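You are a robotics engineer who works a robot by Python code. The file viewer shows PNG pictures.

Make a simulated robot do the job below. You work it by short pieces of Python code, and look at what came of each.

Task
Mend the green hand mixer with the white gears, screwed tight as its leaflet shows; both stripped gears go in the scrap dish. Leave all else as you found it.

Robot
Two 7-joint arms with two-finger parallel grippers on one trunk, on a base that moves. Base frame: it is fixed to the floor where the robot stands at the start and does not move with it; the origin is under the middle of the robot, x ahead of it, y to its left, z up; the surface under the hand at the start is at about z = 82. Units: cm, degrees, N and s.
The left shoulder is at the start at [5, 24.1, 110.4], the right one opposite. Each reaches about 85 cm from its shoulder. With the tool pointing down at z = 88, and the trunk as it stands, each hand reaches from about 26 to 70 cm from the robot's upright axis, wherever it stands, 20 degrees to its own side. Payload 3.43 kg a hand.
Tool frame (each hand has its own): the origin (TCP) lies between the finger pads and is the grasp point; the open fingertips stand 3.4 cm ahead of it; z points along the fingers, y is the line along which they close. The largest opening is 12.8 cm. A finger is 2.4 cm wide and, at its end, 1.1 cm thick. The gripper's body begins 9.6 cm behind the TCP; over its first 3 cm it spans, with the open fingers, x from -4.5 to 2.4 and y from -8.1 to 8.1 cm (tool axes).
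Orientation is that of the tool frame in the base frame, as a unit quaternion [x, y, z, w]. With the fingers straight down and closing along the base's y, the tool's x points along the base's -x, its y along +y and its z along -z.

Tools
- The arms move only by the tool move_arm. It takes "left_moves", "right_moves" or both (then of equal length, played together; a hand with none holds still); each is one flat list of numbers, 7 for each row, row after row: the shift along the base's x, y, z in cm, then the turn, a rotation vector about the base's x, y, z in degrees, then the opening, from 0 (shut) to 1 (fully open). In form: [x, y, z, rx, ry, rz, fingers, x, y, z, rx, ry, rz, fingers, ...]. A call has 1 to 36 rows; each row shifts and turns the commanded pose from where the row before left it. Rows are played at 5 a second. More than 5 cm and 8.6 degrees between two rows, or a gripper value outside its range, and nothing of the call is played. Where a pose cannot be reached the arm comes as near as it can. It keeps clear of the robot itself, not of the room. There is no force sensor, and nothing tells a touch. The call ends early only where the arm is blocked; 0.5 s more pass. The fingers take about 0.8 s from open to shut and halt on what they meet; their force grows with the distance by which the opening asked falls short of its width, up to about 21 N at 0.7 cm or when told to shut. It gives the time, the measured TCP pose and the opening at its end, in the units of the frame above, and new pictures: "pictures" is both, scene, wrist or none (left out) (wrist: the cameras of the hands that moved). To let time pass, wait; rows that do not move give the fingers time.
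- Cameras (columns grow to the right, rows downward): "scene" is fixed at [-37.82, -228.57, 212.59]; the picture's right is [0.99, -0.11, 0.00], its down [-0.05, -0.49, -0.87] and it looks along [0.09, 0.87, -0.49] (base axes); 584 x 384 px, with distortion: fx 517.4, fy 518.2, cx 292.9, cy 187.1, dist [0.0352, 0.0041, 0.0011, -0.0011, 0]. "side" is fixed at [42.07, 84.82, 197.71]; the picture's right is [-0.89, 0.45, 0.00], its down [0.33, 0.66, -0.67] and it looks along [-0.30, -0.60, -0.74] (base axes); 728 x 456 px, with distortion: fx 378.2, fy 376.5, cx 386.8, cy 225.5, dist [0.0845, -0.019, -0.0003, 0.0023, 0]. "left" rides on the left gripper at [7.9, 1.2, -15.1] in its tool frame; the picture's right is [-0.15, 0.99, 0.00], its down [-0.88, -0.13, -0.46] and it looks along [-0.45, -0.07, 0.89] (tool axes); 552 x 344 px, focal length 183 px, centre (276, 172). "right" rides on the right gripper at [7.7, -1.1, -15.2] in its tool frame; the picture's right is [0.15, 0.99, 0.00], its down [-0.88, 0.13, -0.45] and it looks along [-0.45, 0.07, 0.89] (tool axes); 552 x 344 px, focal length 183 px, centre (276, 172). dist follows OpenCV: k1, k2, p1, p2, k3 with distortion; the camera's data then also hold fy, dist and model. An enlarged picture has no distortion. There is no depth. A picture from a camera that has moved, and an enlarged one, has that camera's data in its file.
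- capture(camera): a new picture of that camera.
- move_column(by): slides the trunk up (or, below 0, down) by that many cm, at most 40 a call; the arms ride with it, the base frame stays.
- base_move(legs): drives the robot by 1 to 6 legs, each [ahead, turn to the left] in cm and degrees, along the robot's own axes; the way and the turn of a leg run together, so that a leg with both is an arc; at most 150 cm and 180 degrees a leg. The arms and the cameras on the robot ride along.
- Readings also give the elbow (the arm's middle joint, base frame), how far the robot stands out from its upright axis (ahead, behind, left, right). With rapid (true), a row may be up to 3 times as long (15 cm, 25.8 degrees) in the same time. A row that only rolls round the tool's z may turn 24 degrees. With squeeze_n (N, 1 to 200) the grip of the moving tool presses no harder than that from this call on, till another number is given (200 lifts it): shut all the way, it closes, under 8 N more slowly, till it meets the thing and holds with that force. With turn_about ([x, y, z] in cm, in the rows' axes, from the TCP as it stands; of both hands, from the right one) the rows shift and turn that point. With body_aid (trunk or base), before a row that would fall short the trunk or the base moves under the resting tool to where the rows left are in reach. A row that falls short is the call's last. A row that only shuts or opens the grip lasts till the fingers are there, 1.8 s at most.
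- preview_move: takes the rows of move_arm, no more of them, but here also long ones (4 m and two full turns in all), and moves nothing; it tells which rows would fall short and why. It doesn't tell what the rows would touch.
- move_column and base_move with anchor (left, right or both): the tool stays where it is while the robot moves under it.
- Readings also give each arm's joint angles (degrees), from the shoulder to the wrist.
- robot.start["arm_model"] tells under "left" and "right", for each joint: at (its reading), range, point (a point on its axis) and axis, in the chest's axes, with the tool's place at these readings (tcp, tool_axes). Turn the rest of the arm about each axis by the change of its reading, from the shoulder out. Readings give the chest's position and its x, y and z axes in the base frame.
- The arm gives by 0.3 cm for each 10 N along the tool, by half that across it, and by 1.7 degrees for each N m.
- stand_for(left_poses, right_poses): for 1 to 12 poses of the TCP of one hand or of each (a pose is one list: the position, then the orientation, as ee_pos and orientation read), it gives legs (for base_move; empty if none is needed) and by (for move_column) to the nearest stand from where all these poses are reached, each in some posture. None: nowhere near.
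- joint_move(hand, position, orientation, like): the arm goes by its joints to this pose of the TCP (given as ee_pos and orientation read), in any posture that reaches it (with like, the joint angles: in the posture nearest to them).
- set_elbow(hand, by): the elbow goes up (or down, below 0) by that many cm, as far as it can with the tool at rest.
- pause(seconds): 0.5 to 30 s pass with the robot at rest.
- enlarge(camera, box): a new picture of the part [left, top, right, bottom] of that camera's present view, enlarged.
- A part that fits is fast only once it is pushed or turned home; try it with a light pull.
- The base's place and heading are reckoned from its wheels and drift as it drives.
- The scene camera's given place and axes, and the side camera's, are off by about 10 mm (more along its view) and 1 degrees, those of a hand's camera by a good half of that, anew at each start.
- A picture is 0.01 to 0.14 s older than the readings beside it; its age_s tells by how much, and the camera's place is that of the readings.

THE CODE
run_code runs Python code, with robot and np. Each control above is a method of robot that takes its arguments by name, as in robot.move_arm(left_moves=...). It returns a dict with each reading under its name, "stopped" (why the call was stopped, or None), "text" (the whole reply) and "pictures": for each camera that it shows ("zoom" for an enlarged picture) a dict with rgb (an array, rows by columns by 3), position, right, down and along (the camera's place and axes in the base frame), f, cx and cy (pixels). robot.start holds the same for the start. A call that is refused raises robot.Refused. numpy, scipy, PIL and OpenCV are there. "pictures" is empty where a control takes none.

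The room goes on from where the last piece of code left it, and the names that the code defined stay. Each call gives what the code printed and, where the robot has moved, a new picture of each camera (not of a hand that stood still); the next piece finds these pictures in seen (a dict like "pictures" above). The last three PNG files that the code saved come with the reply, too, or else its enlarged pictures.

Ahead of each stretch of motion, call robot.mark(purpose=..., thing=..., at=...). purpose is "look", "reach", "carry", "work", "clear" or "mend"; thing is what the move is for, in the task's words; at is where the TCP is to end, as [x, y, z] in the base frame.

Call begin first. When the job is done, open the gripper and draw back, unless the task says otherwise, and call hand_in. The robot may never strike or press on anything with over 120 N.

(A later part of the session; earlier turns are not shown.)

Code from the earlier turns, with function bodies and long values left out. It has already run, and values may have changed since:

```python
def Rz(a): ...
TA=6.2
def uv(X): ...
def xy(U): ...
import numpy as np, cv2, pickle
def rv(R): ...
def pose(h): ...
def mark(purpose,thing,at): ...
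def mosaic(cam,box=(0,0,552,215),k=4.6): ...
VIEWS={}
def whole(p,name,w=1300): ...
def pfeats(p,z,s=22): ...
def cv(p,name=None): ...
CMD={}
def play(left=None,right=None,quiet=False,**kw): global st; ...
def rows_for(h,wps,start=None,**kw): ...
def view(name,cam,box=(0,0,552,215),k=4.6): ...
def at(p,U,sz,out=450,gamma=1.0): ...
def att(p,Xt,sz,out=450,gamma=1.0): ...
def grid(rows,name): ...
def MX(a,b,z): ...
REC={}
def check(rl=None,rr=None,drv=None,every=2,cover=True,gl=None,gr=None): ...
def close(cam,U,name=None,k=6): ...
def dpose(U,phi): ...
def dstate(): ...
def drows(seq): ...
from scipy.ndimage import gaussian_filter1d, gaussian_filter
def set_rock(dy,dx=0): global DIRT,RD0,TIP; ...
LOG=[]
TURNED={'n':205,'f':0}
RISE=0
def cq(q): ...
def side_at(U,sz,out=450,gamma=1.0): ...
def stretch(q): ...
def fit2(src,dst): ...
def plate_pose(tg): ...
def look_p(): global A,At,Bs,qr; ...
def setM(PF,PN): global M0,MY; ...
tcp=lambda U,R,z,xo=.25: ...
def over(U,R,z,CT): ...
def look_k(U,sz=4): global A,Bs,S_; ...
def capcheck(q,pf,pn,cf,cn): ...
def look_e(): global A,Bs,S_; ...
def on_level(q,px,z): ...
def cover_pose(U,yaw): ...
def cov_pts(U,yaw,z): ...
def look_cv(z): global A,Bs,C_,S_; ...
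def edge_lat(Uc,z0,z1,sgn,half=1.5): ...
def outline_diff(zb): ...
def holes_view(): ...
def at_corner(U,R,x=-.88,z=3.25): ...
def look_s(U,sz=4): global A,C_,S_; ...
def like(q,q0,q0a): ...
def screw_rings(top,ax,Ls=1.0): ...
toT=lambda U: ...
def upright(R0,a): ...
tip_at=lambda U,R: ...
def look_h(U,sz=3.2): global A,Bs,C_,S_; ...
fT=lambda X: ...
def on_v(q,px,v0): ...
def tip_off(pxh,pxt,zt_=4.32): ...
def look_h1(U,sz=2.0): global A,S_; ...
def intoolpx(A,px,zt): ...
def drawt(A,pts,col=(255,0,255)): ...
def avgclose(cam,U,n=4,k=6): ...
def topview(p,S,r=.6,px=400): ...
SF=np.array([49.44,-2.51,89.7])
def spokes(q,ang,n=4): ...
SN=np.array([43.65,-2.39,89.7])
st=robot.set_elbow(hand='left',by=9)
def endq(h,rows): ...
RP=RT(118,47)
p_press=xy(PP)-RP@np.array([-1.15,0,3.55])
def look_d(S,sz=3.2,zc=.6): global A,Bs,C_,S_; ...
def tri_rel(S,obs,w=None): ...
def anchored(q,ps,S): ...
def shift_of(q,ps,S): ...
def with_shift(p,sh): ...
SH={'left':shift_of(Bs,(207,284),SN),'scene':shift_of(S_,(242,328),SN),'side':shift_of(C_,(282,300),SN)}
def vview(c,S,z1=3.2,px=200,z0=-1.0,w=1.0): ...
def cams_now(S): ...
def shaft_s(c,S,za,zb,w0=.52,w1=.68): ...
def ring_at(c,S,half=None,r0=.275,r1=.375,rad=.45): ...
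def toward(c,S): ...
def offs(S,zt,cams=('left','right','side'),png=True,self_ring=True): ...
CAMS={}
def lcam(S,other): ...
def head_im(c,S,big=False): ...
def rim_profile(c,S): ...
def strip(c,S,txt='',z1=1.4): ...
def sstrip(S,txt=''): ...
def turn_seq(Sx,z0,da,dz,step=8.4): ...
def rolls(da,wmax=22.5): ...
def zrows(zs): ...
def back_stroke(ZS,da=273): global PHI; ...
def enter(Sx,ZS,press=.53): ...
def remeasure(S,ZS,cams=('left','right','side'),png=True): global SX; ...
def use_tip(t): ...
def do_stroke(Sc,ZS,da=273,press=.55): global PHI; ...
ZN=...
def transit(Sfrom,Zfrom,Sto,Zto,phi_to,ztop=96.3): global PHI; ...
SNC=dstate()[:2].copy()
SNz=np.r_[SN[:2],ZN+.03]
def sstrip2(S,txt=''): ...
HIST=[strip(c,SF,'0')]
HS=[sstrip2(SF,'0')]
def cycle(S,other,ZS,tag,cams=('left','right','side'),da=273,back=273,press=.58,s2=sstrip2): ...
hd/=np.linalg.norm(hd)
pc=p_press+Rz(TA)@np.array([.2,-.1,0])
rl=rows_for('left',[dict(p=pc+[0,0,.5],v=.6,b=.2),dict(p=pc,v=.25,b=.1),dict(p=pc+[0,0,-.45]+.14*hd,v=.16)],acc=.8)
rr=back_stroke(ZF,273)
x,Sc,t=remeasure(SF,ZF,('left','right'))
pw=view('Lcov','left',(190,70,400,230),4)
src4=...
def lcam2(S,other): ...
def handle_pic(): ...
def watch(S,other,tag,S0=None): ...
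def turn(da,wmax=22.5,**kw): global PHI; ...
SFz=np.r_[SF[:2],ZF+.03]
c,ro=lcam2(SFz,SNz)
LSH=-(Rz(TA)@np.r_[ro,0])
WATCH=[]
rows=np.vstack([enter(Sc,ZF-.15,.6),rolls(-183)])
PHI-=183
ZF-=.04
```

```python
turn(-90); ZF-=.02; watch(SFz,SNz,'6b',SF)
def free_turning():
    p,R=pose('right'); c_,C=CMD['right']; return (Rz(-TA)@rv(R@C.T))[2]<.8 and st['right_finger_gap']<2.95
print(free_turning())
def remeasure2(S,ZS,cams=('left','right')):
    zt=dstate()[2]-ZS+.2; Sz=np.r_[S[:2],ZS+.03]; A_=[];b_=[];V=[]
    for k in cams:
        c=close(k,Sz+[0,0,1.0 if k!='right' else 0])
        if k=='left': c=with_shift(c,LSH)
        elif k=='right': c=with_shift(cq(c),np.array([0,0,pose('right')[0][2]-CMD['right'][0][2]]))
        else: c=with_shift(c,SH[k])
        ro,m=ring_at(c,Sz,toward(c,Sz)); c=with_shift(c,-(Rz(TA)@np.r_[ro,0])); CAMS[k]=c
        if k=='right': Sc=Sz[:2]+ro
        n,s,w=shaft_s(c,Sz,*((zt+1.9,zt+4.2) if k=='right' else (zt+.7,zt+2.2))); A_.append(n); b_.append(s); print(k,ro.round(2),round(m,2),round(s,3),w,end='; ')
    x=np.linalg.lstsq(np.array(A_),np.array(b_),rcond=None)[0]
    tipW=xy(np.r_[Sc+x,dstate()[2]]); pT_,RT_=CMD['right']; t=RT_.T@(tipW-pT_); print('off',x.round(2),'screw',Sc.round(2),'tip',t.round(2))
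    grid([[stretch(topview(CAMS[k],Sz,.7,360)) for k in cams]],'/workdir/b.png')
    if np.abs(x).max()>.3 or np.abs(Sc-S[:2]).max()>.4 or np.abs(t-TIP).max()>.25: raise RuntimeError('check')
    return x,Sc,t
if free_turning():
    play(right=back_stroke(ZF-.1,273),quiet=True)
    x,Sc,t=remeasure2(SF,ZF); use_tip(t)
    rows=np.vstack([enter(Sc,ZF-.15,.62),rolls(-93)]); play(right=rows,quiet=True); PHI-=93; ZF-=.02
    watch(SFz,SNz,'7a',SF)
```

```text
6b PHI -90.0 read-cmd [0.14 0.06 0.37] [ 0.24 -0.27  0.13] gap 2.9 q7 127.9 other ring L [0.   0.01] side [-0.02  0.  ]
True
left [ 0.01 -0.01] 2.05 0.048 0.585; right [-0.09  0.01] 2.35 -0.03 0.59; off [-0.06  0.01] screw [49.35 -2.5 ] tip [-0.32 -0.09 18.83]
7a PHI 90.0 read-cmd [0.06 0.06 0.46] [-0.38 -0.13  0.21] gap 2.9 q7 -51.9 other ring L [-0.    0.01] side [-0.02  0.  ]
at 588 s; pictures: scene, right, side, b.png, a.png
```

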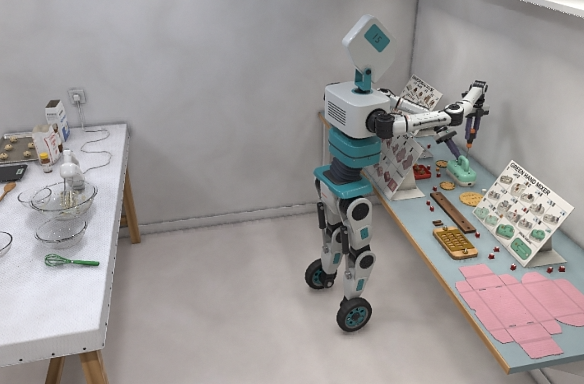

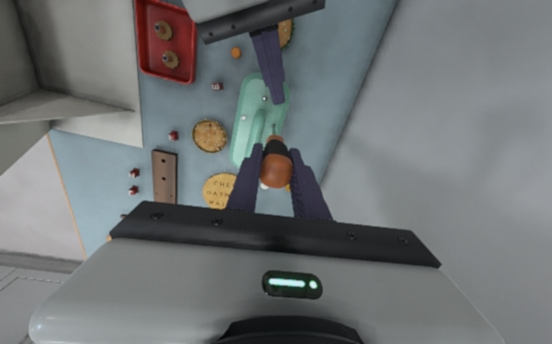

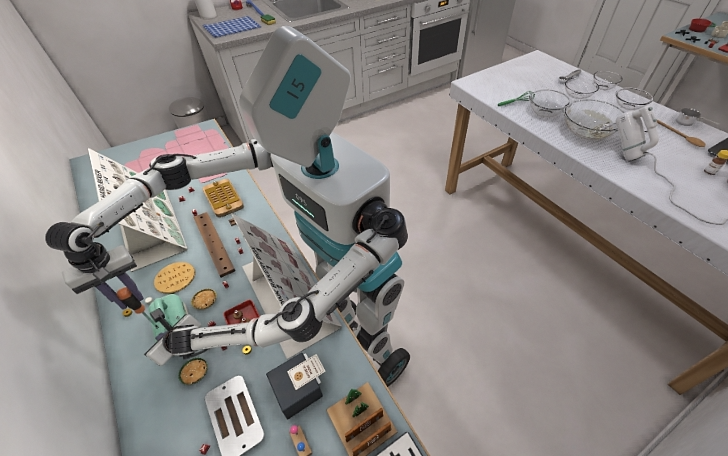

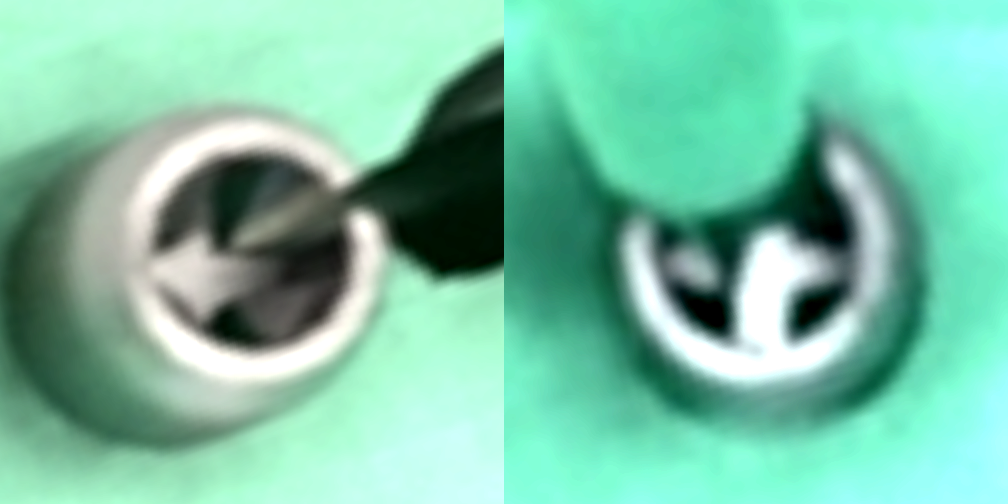

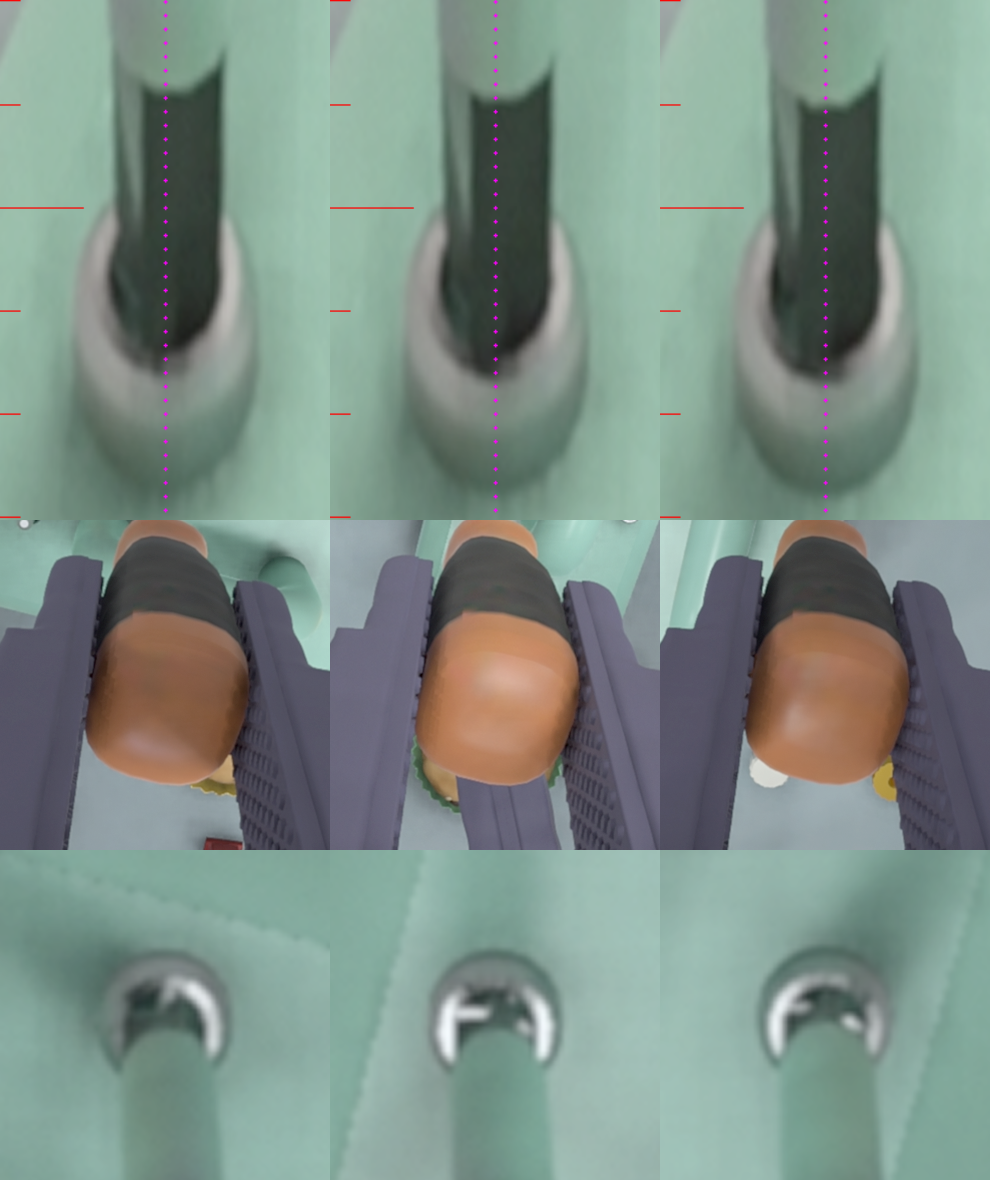

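```python
def calm(other):
    so,_=ring_at(with_shift(close('side',other),SH['side']),other); return free_turning() and np.abs(so-SO0).max()<.05
SO0=np.array([-.02,0])
for k in 'bcde':
    turn(-45); ZF-=.01; watch(SFz,SNz,'7'+k,SF)
    if not calm(SNz): break
```

```text
7b PHI 45.0 read-cmd [0.04 0.02 0.45] [-0.24  0.01  0.49] gap 2.9 q7 -6.4 other ring L [0.   0.01] side [-0.02  0.  ]
7c PHI 0.0 read-cmd [0.02 0.02 0.44] [-0.16  0.11  0.59] gap 2.9 q7 38.7 other ring L [-0.    0.01] side [-0.02  0.  ]
7d PHI -45.0 read-cmd [0.   0.05 0.44] [-0.02 -0.03  0.78] gap 2.9 q7 83.2 other ring L [-0.    0.01] side [-0.02  0.  ]
7e PHI -90.0 read-cmd [0.08 0.04 0.44] [0.14 0.06 0.95] gap 2.9 q7 127.1 other ring L [-0.  0.] side [-0.02  0.  ]
at 592 s; pictures: scene, right, side, a.png
```

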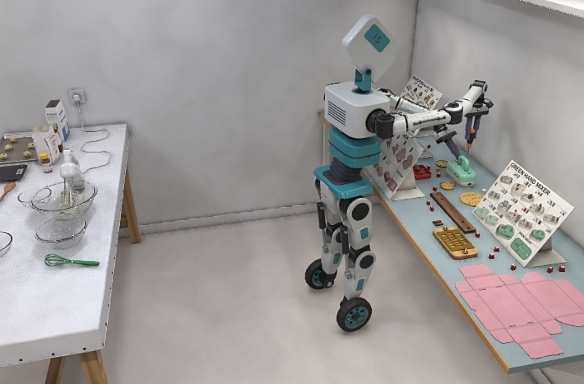

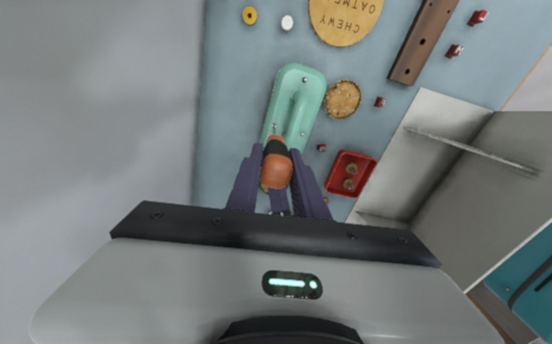

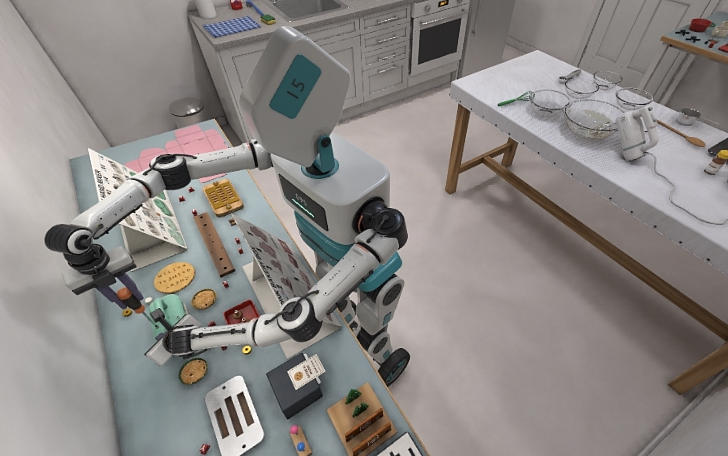

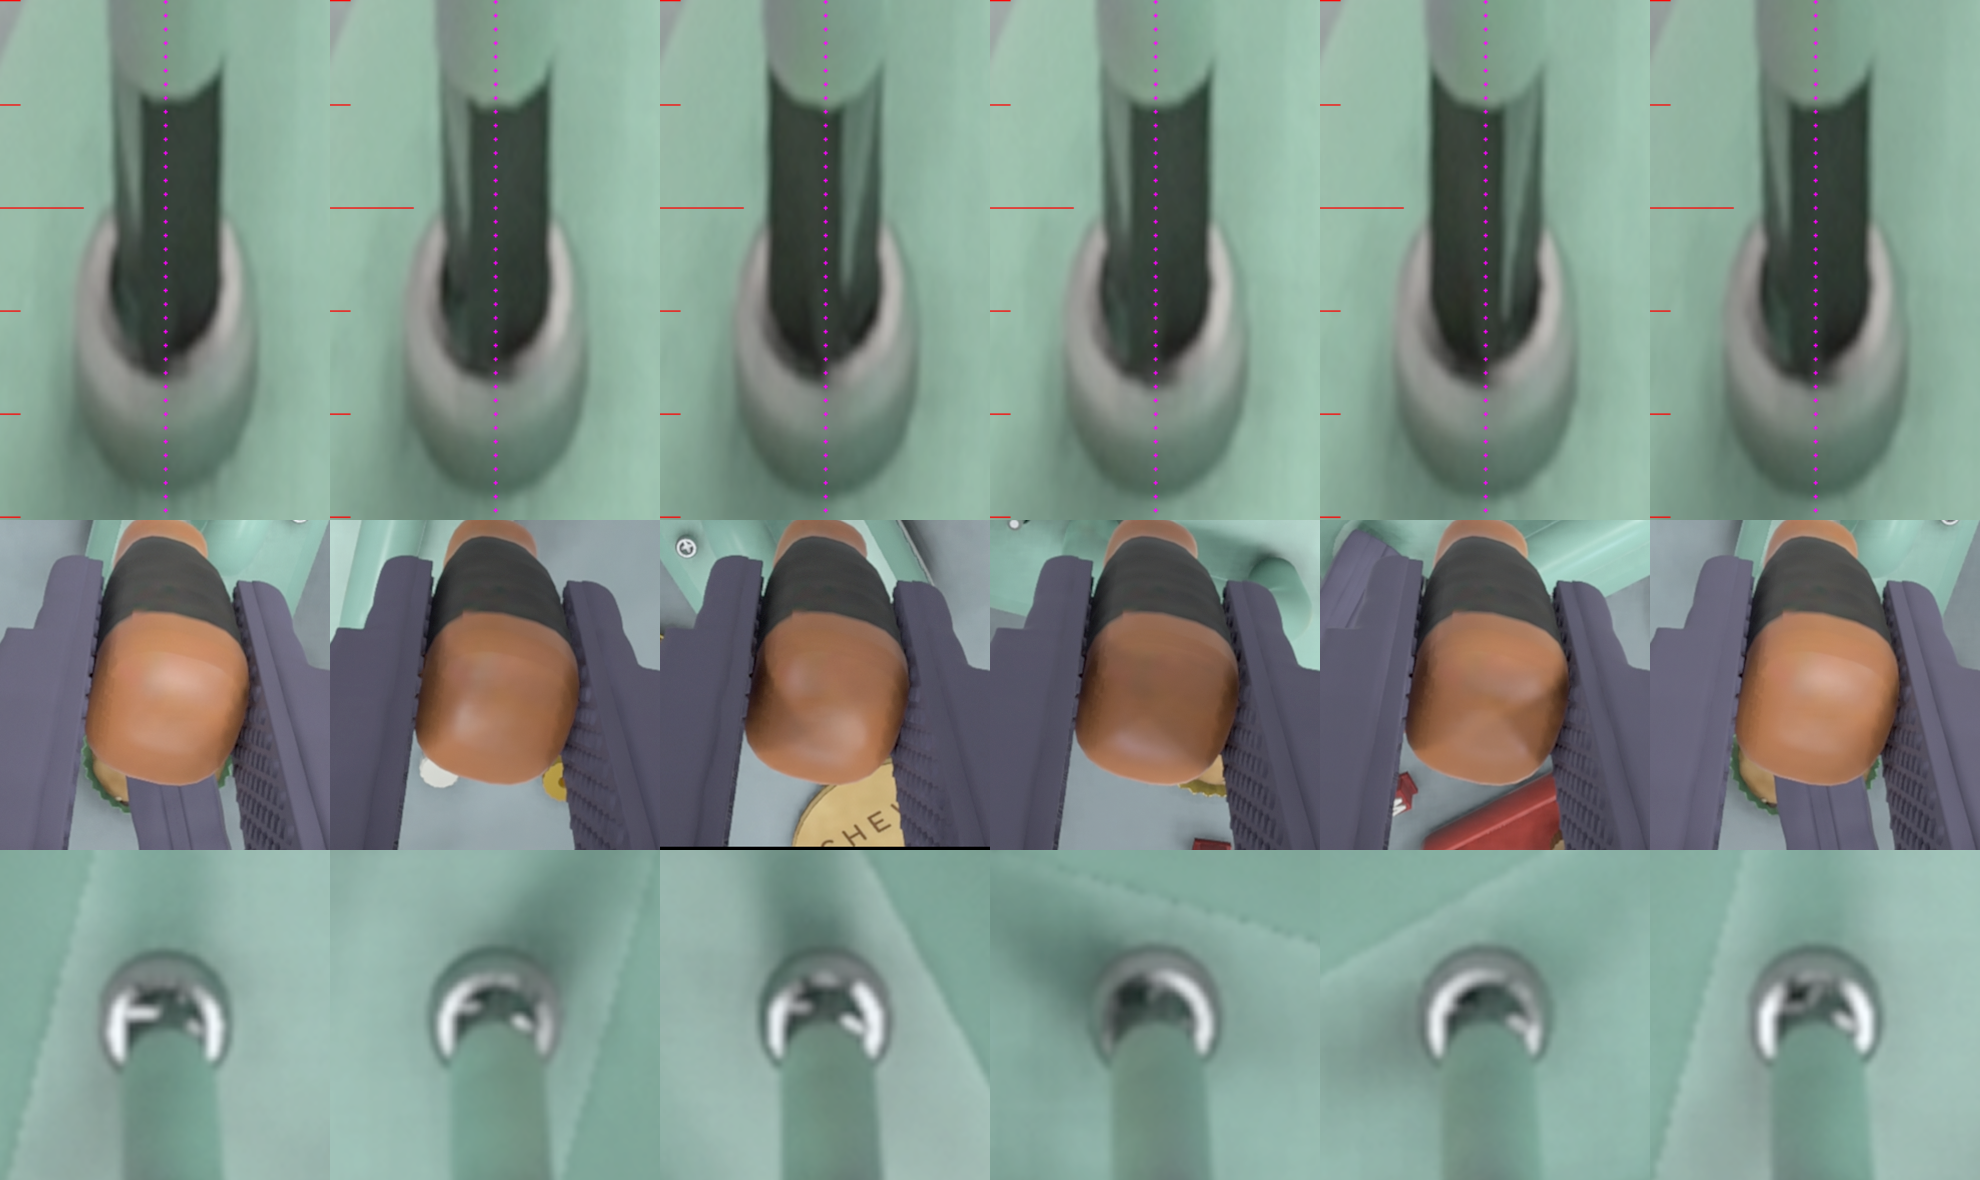

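```python
print(len(LOG),RISE)
print([ (i,len(l)) for i,l in enumerate(LOG)])
import types
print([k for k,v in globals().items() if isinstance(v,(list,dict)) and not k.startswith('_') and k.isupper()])
rows_=[]
L=[{'rgb':cv2.resize(l[0]['rgb'],(156,204))} for l in LOG]
grid([L[:12],L[12:24]] if len(L)>12 else [L],'/workdir/a.png')
# head height through the last steps, from the watch strips
ref=WATCH[0]['rgb'][300:480,60:270].astype(np.float32)
for w in WATCH:
    r=cv2.matchTemplate(w['rgb'][270:520,40:290].astype(np.float32),ref,cv2.TM_CCOEFF_NORMED); _,m,_,(x_,y_)=cv2.minMaxLoc(r)
    ys=y_+ (r[y_-1,x_]-r[y_+1,x_])/(2*(r[y_-1,x_]-2*r[y_,x_]+r[y_+1,x_])); print(round((30-ys)/206,4),round(m,3))
```

```text
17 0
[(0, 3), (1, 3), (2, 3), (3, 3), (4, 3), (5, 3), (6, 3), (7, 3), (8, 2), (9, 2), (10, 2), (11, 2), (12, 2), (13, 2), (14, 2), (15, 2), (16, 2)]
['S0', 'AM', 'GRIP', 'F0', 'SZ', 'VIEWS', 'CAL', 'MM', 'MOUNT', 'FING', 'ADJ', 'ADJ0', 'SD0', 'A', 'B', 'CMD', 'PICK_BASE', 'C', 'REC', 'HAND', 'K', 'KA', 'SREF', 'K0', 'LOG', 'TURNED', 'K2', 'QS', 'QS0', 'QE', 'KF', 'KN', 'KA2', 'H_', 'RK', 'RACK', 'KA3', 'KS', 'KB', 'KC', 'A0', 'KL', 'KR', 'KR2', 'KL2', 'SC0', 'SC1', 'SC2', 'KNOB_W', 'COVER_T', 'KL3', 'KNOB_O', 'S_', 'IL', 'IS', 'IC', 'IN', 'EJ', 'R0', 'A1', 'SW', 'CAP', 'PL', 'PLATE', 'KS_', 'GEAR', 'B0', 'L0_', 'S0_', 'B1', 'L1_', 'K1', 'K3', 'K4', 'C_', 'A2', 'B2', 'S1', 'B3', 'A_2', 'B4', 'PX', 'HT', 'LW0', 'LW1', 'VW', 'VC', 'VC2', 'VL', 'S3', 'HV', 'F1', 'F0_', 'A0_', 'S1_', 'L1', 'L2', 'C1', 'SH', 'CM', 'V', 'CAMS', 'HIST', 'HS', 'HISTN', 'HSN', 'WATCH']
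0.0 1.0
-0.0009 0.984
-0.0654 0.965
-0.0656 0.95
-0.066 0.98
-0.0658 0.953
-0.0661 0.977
at 592 s; pictures: a.png
```

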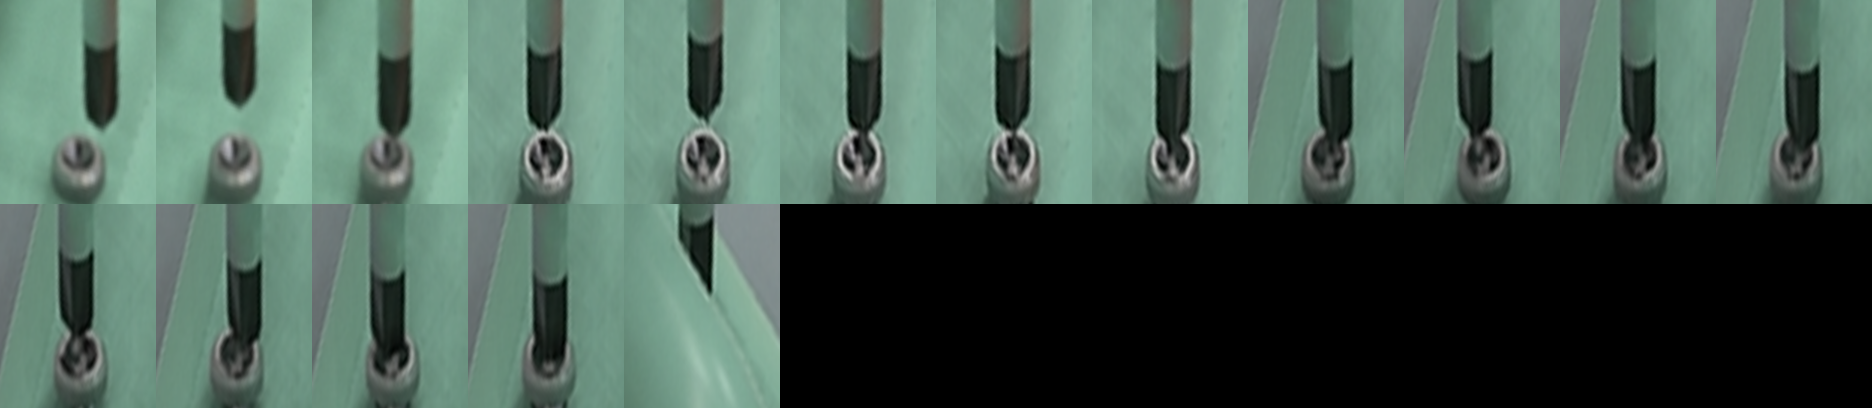

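```python
print(TURNED)
try: print(REC.keys() if isinstance(REC,dict) else len(REC))
except Exception as e: print(e)
for w in WATCH:
    im=w['rgb'][:520].astype(float)
    col=gaussian_filter1d(im[:,160:185,1].mean(1),2,order=1); yc=60+col[60:140].argmin(); a,b,c_=col[yc-1:yc+2]; yc=yc+(a-c_)/(2*(a-2*b+c_))
    rim=gaussian_filter1d(im[:,160:190,0].mean(1),3,order=1); yr=340+rim[340:410].argmax(); a,b,c_=rim[yr-1:yr+2]; yr=yr+(a-c_)/(2*(a-2*b+c_))
    print('collar %.3f rim %.3f'%(-yc/206,-yr/206))
print(robot.start['arm_model']['right'])
```

```text
{'n': 2095, 'f': 2160}
dict_keys(['white_home'])
collar -0.456 rim -1.722
collar -0.465 rim -1.726
collar -0.524 rim -1.859
collar -0.527 rim -1.730
collar -0.522 rim -1.863
collar -0.527 rim -1.730
collar -0.524 rim -1.863
{'at': [112.78, 43.66, -74.97, 102.26, -65.24, 115.16, -113.47], 'range': [[-66.0, 170.0], [-23.0, 147.0], [-147.0, 147.0], [2.0, 144.0], [-164.0, 164.0], [-115.0, 115.0], [-172.0, 172.0]], 'point': [[5.0, -17.67, 0.0], [5.0, -24.11, 0.0], [11.2, -30.54, 2.61], [26.71, -44.12, 9.68], [31.7, -37.21, 14.53], [39.06, -20.29, 23.23], [39.07, -20.28, 17.73]], 'axis': [[0.0, -1.0, 0.0], [0.3872, 0.0, -0.922], [0.6671, -0.6903, 0.2801], [-0.539, -0.1876, 0.8212], [0.361, 0.8294, 0.4264], [-0.9168, 0.3993, -0.0005], [0.001, 0.001, -1.0]], 'slides': [False, False, False, False, False, False, False], 'tcp': [39.08, -20.27, -0.37], 'tool_axes': [[-1.0, 0.0011, -0.001], [0.0011, 1.0, 0.001], [0.001, 0.001, -1.0]]}
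at 592 s; pictures: none, as the robot has not moved
```

```python
for k in 'fg':
    turn(-16); watch(SFz,SNz,'7'+k,SF)
    if st['right_finger_gap']>2.96: break
```

```text
7f PHI -106.0 read-cmd [0.07 0.03 0.44] [ 0.25 -0.12  0.8 ] gap 2.9 q7 142.9 other ring L [-0.    0.01] side [-0.02  0.  ]
7g PHI -122.0 read-cmd [0.05 0.05 0.44] [ 0.14 -0.26  0.98] gap 2.9 q7 158.7 other ring L [-0.    0.01] side [-0.02  0.  ]
at 593 s; pictures: scene, right, side, a.png
```

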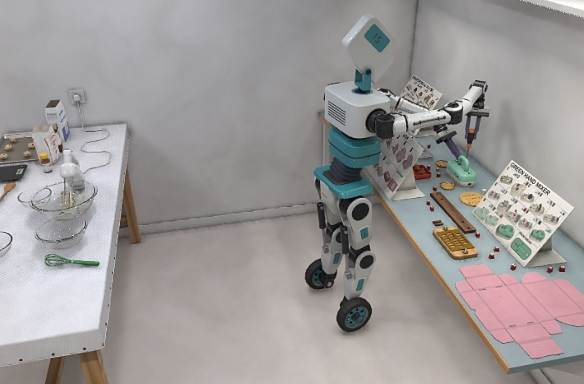

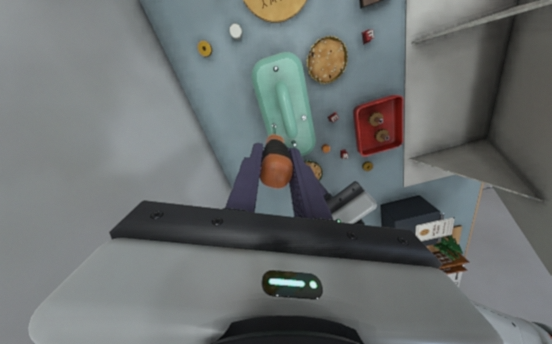

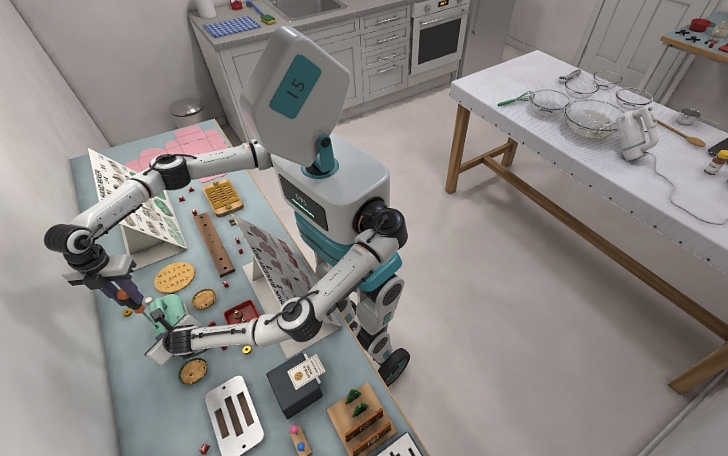

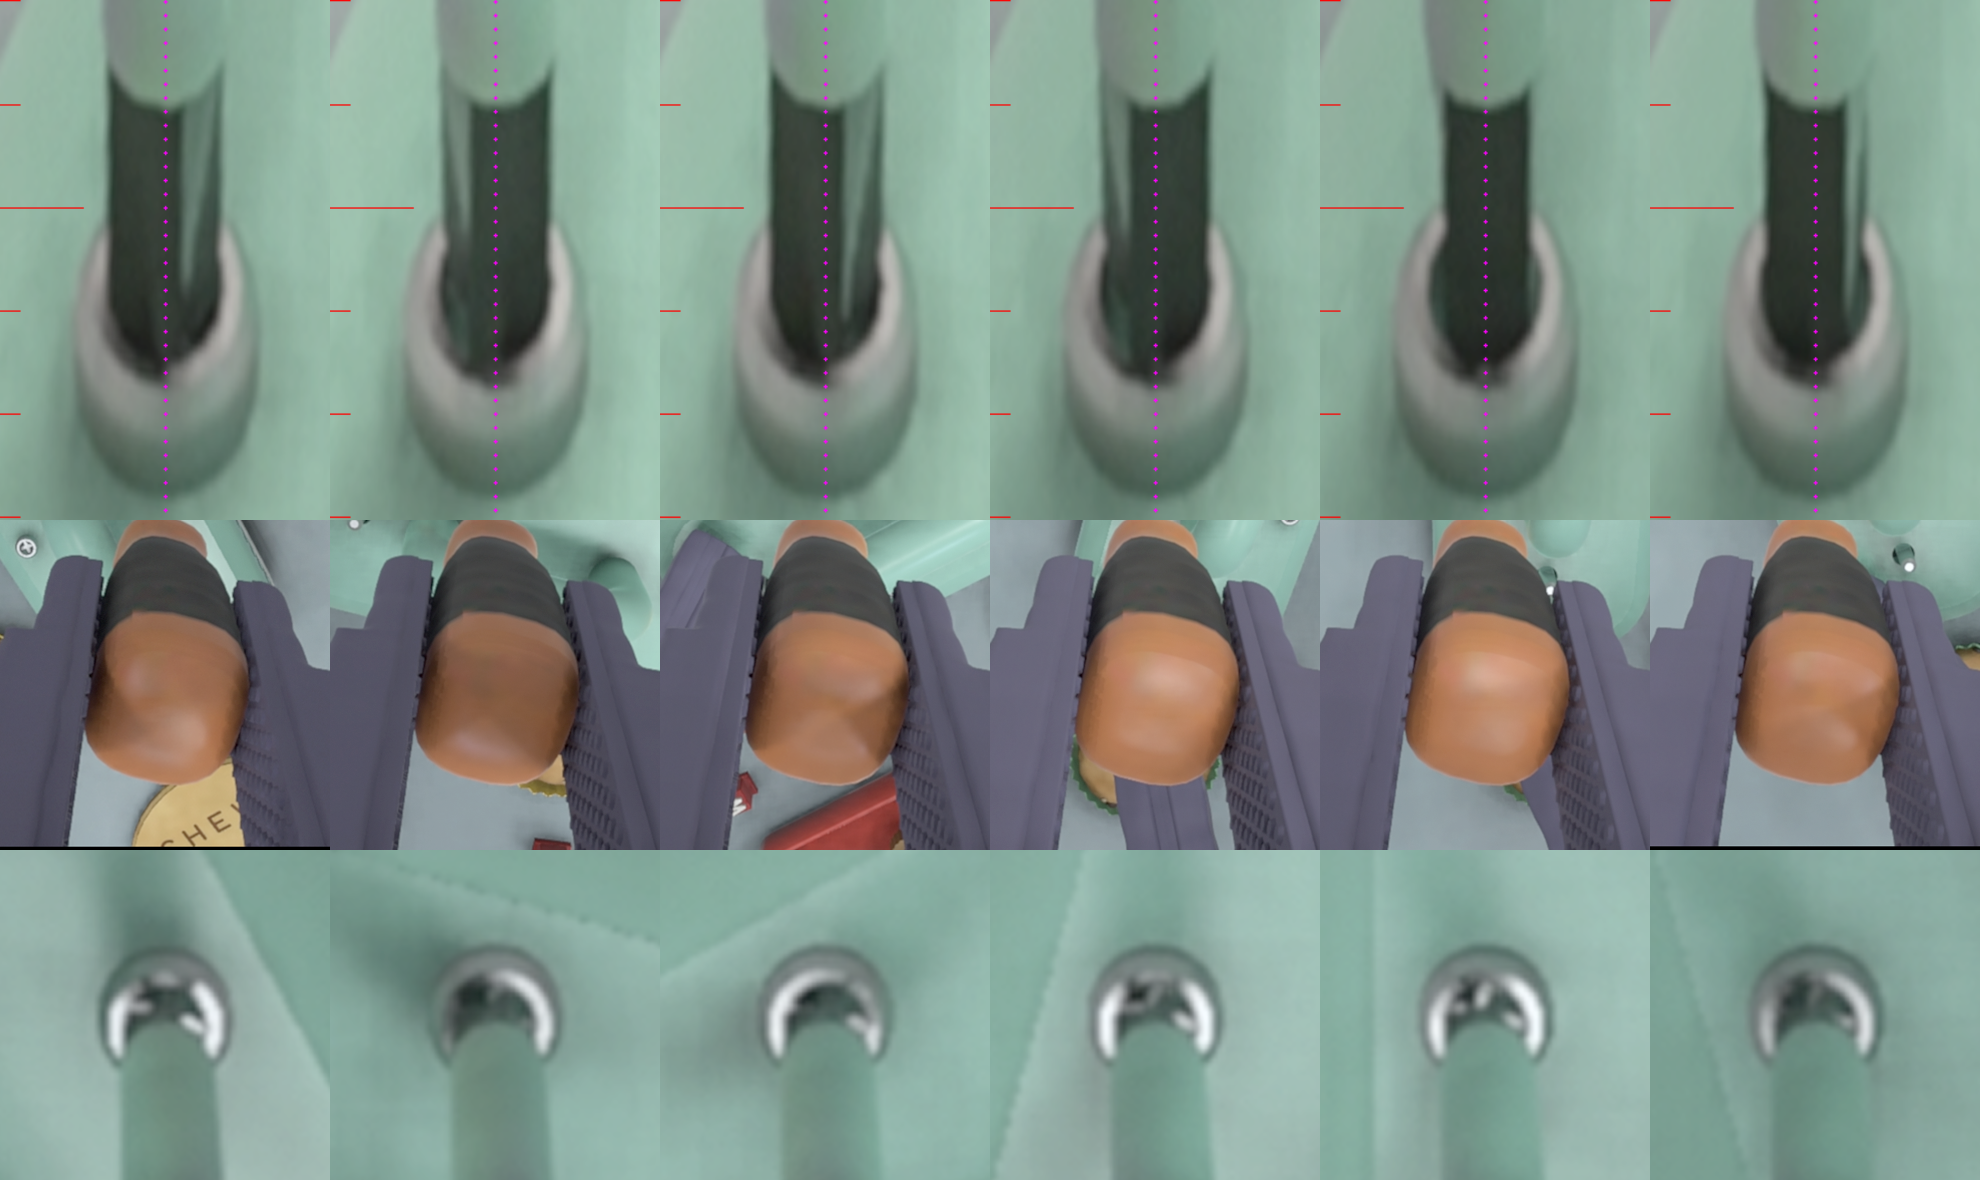

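```python
PHI+=2.0
play(right=np.vstack([[[0,0,0,0,0,2,0]],zrows([ZF-.2,ZF+.6,ZF+1.3,ZF+1.3])]))
SFz=np.r_[SF[:2],89.3]
c,ro=lcam2(SFz,SNz); cr=cq(close('right',SFz)); ro,m=ring_at(cr,SFz,toward(cr,SFz)); cr=with_shift(cr,-(Rz(TA)@np.r_[ro,0])); print(ro,m)
cs=with_shift(close('side',SFz),SH['side'])
grid([[spokes(stretch(topview(cr,SFz-[0,0,.3])),-32),spokes(stretch(topview(c,SFz-[0,0,.1])),-32),at(c,SFz,2.4,480,.8),at(cs,SFz,2.4,480,.8)]],'/workdir/a.png')
```

```text
right cmd [ 49.36  -2.51 109.38] read-cmd [ 0.21 -0.03  0.13] [ 0.11 -0.41  0.38] gap 2.9 q [99, 19, -87, 48, -88, 100, 157] elb [ 27. -21. 128.]
t 594.6 chest [-14.32   3.7  123.26] 
[-0.24  0.05] 2.398815005571636
at 595 s; pictures: scene, right, side, a.png
```

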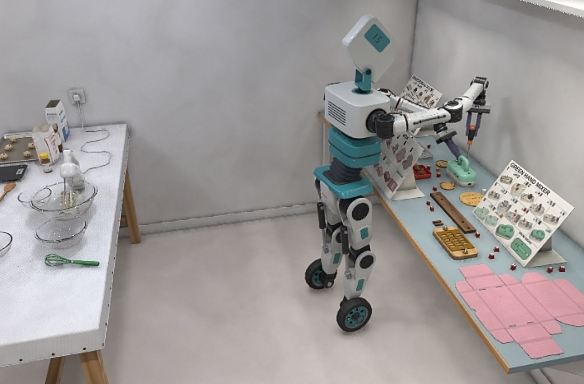

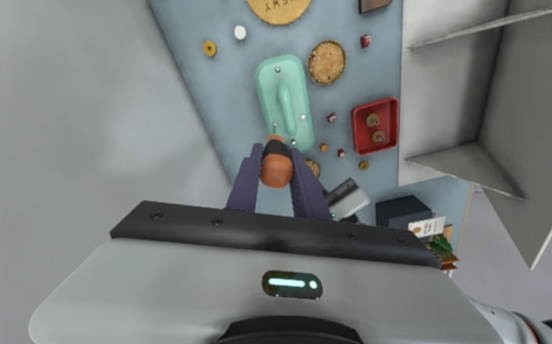

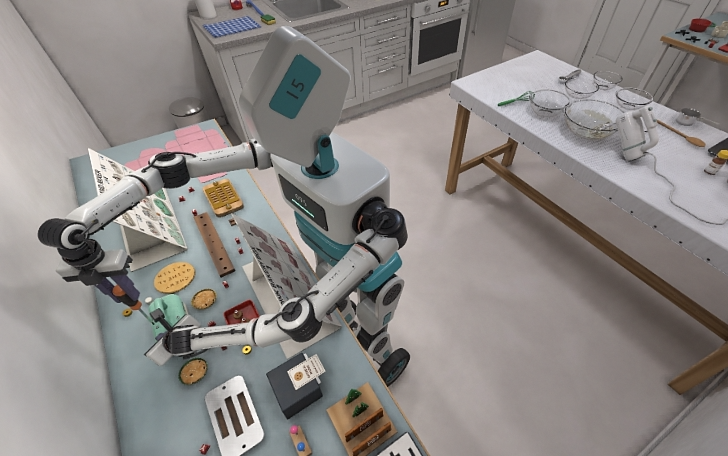

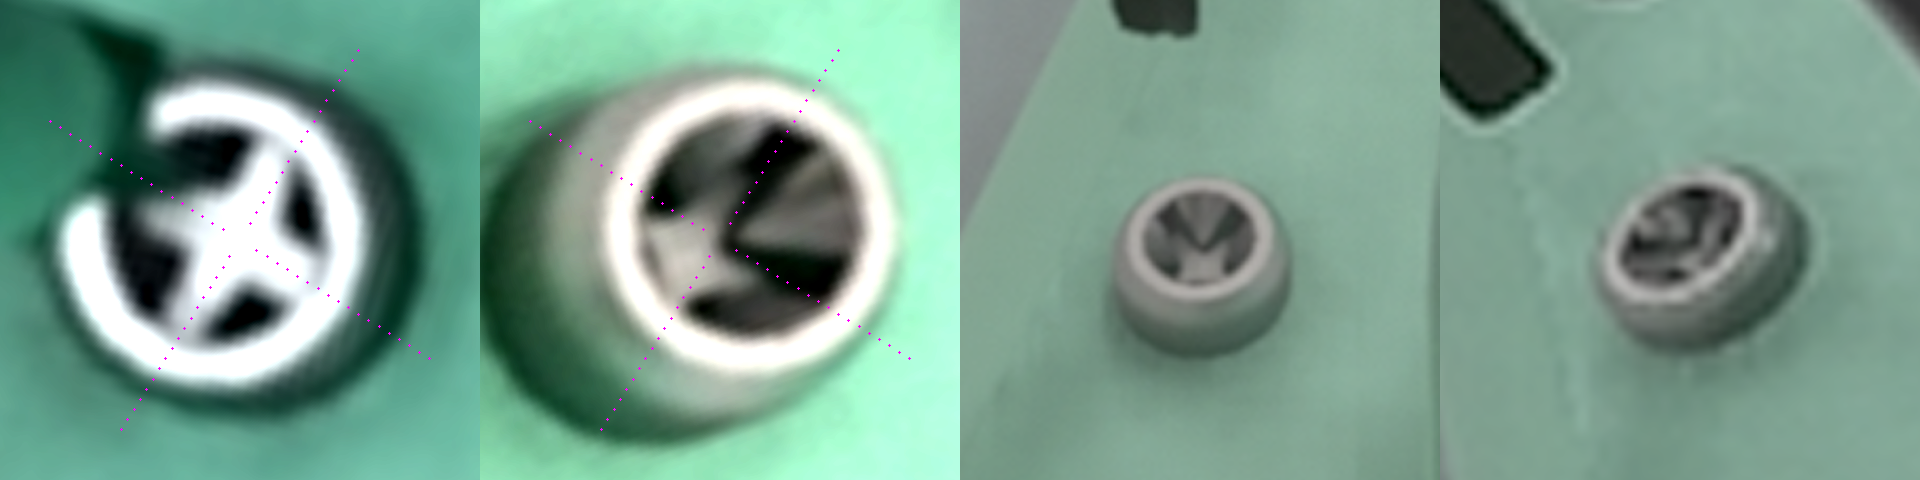

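```python
m=mosaic('scene',(465,155,584,270),6)
whole(m,'/workdir/a.png',1300)
print([k for k in VIEWS.keys()][:60])
```

```text
['L0', 'R0', 'L1', 'L2', 'S1', 'L3', 'L4', 'L5', 'R1', 'L6', 'S2', 'R2', 'R3', 'R4', 'R5', 'R6', 'S3', 'R7', 'R8', 'S4', 'R9', 'R10', 'S5', 'R11', 'S6', 'R12', 'L7', 'S7', 'R13', 'L8', 'R14', 'L9', 'R15', 'S8', 'L10', 'R16', 'L11', 'R17', 'R18', 'L12', 'L13', 'R19', 'S9', 'L14', 'c0r', 'c0l', 'c1r', 'c2r', 'c3r', 'c4l', 'c4r', 'S10', 'i0l', 'i0s', 'i1l', 'i2r', 'i3r', 'i4r', 'i5r', 'fin_r']
at 595 s; pictures: a.png
```

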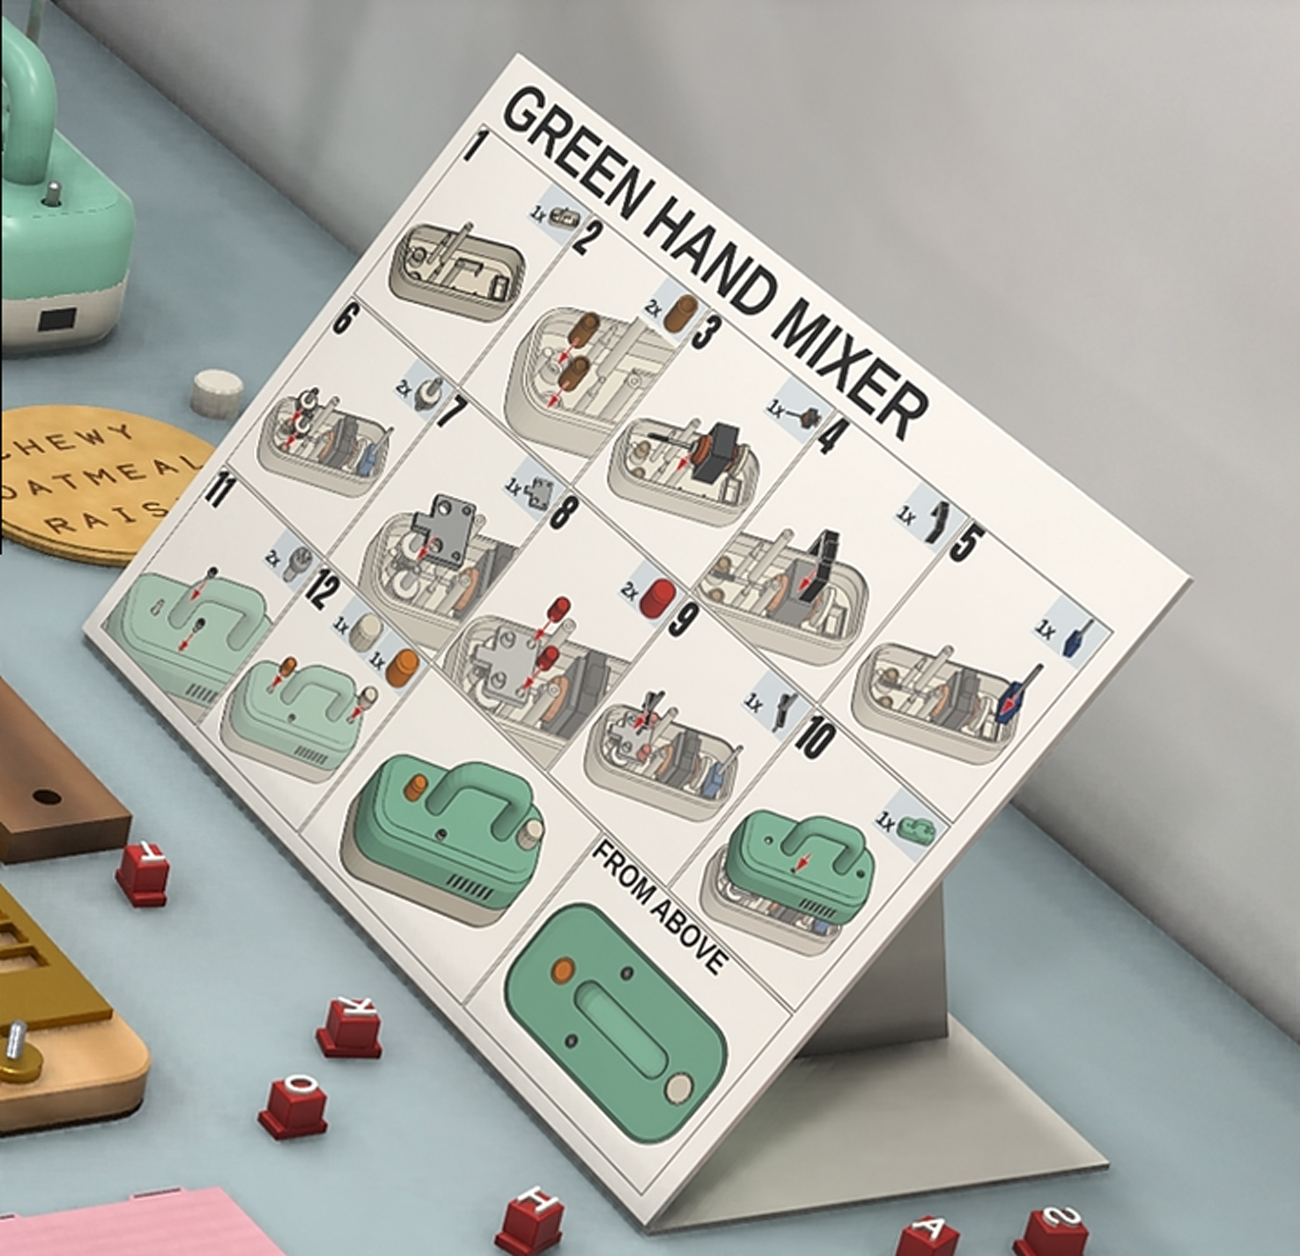

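```python
def transit2(Sto,Zto,phi_to,ztop=96.2):
    U0=dstate(); a=np.r_[U0[:2],0]; b=np.r_[Sto[:2],0]; ph=PHI; seq=[]
    for z in (U0[2]+1.2,U0[2]+3.2,ztop-.3): ph+=8.3; seq.append((a+[0,0,z],ph))
    for f,z in ((.18,ztop+.2),(.5,ztop+.4)): ph+=8.3; seq.append((a+(b-a)*f+[0,0,z],ph))
    tail=[(a+(b-a)*.82+[0,0,ztop+.2]),b+[0,0,ztop-.4],b+[0,0,ztop-2.2],b+[0,0,(ztop-2.2+Zto)/2-.3],b+[0,0,Zto+.5],b+[0,0,Zto]]
    dph=[8.3,8.3,8.3,8.3,6,3]; mid=phi_to-sum(dph)-ph
    r1=drows(seq); save=CMD['right']; p,R=dpose(*seq[-1]); rr=rolls(mid,23.5); CMD['right']=(p,Rz(mid)@R); ph+=mid; seq2=[]
    for U,d in zip(tail,dph): ph+=d; seq2.append((U,ph))
    r2=drows(seq2); CMD['right']=save; return np.vstack([r1,rr,r2])
print(ZN,SNC)
rr=transit2(SNC+[-.05,0],ZN+.45,173); q=check(None,rr,drv='right',every=4,gr=3,gl=0)
mark('reach','near screw',dpose(np.r_[SNC,ZN],173)[0])
play(right=rr); PHI=173.0
x,Sc,t=remeasure2(SN,ZN)
```

```text
89.36999999999999 [43.64 -2.45]
0 L [48.  5. 92.] R [ 49.  -3. 111.] L-R 4.0 leaflets 4.8 13.4 mixer 0.0 1.4 q7 131 148
4 L [48.  5. 92.] R [ 46.  -2. 115.] L-R 7.0 leaflets 4.8 14.8 mixer 0.0 2.1 q7 131 121
8 L [48.  5. 92.] R [ 46.  -2. 115.] L-R 6.4 leaflets 4.8 14.7 mixer 0.0 2.1 q7 131 42
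12 L [48.  5. 92.] R [ 46.  -2. 115.] L-R 6.5 leaflets 4.8 14.5 mixer 0.0 2.1 q7 131 -52
16 L [48.  5. 92.] R [ 44.  -2. 115.] L-R 5.5 leaflets 4.8 14.3 mixer 0.0 2.6 q7 131 -98
20 L [48.  5. 92.] R [ 44.  -2. 109.] L-R 4.9 leaflets 4.8 13.0 mixer 0.0 1.2 q7 131 -122
right cmd [ 43.6   -2.46 108.65] read-cmd [ 0.21  0.02 -0.01] [ 0.2  -0.23  0.58] gap 2.9 q [97, 29, -84, 72, -86, 101, -123] elb [ 26. -26. 126.]
t 599.2 chest [-14.29   3.64 122.89] 
left [0. 0.] 2.43 -0.042 0.605; right [-0.13 -0.1 ] 2.18 -0.047 0.575; off [0.04 0.05] screw [43.52 -2.49] tip [-0.29 -0.08 18.83]
at 599 s; pictures: scene, right, side, b.png
```

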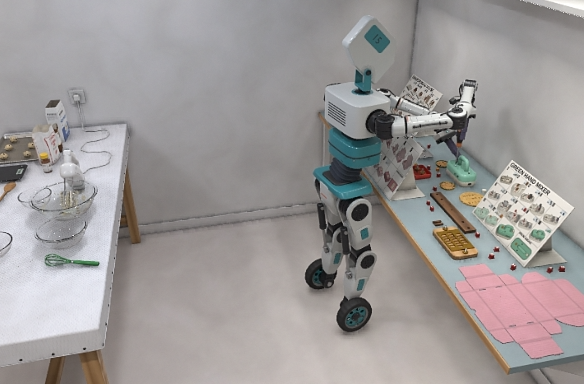

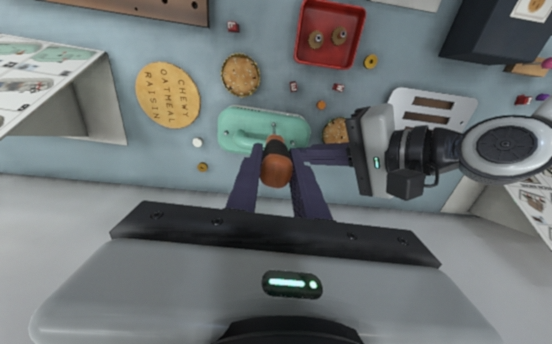

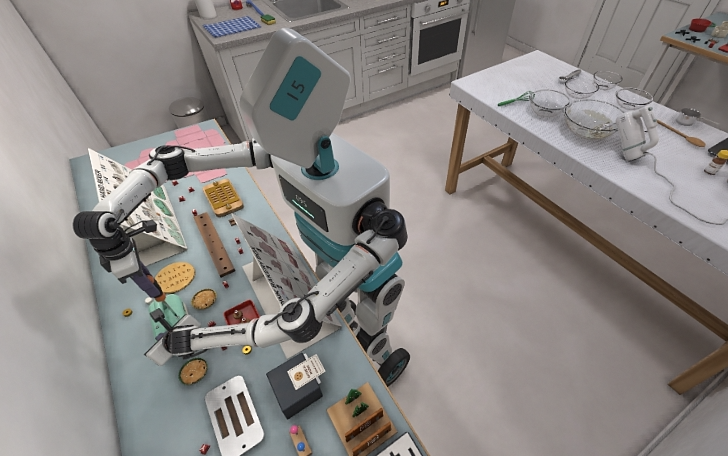

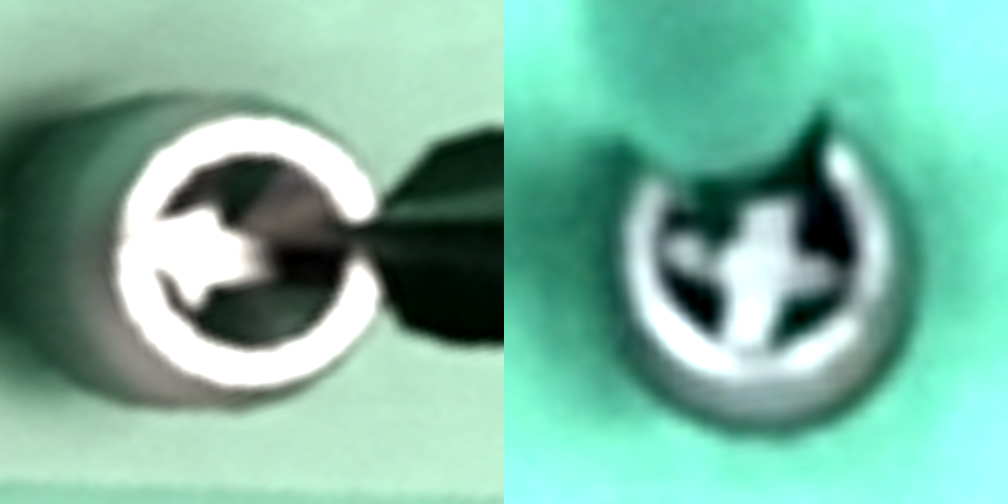

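```python
src5='''
def yawpic():
    m=mosaic('right',(60,0,500,200),2.5); m['cmd']=CMD['right']; c=cq(m); c['tool']=CMD['right']; c['name']=None
    for k in list(c):
        if isinstance(k,tuple): del c[k]
    return c
def yawlag(a,b):
    """how far the hand in b lags (anticlockwise) its command, against a; from the things on the table"""
    A,da,Ua,sa=pfeats(a,82.6,12); B,db,Ub,sb=pfeats(b,82.6,12)
    Dm=np.sqrt(np.maximum(0,2-2*da@db.T)); Dm[np.linalg.norm(Ua[:,None]-Ub[None],axis=2)>1.6]=1; j=Dm.argmin(1); ok=(Dm.min(1)<.3)&(Dm.argmin(0)[j]==np.arange(len(j)))
    M,inl=cv2.estimateAffinePartial2D(Ub[j][ok][:,::-1].astype(np.float32),Ua[ok][:,::-1].astype(np.float32),ransacReprojThreshold=.12)
    return round(float(np.degrees(np.arctan2(M[1,0],M[0,0]))),2),int(inl.sum()),int(ok.sum())
'''
open('/workdir/lib17.py','w').write(src5); exec(src5)
use_tip(t); WATCH=[]; SNz=np.r_[SN[:2],ZN+.03]
mark('work','near screw',dpose(np.r_[Sc,ZN],PHI)[0])
rows=np.vstack([enter(Sc,ZN-.1,.62),rolls(-273),np.zeros((1,7))]); play(right=rows,quiet=True); PHI-=273; ZN-=.06
watch(SNz,SFz,'6',SN); Y0=yawpic(); print(yawlag(Y0,yawpic()))
```

```text
6 PHI -100.0 read-cmd [0.1  0.19 0.34] [ 0.24 -0.1   0.39] gap 2.9 q7 150.9 other ring L [0.01 0.  ] side [-0.01 -0.02]
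(0.0, 391, 394)
at 603 s; pictures: scene, right, side, a.png
```

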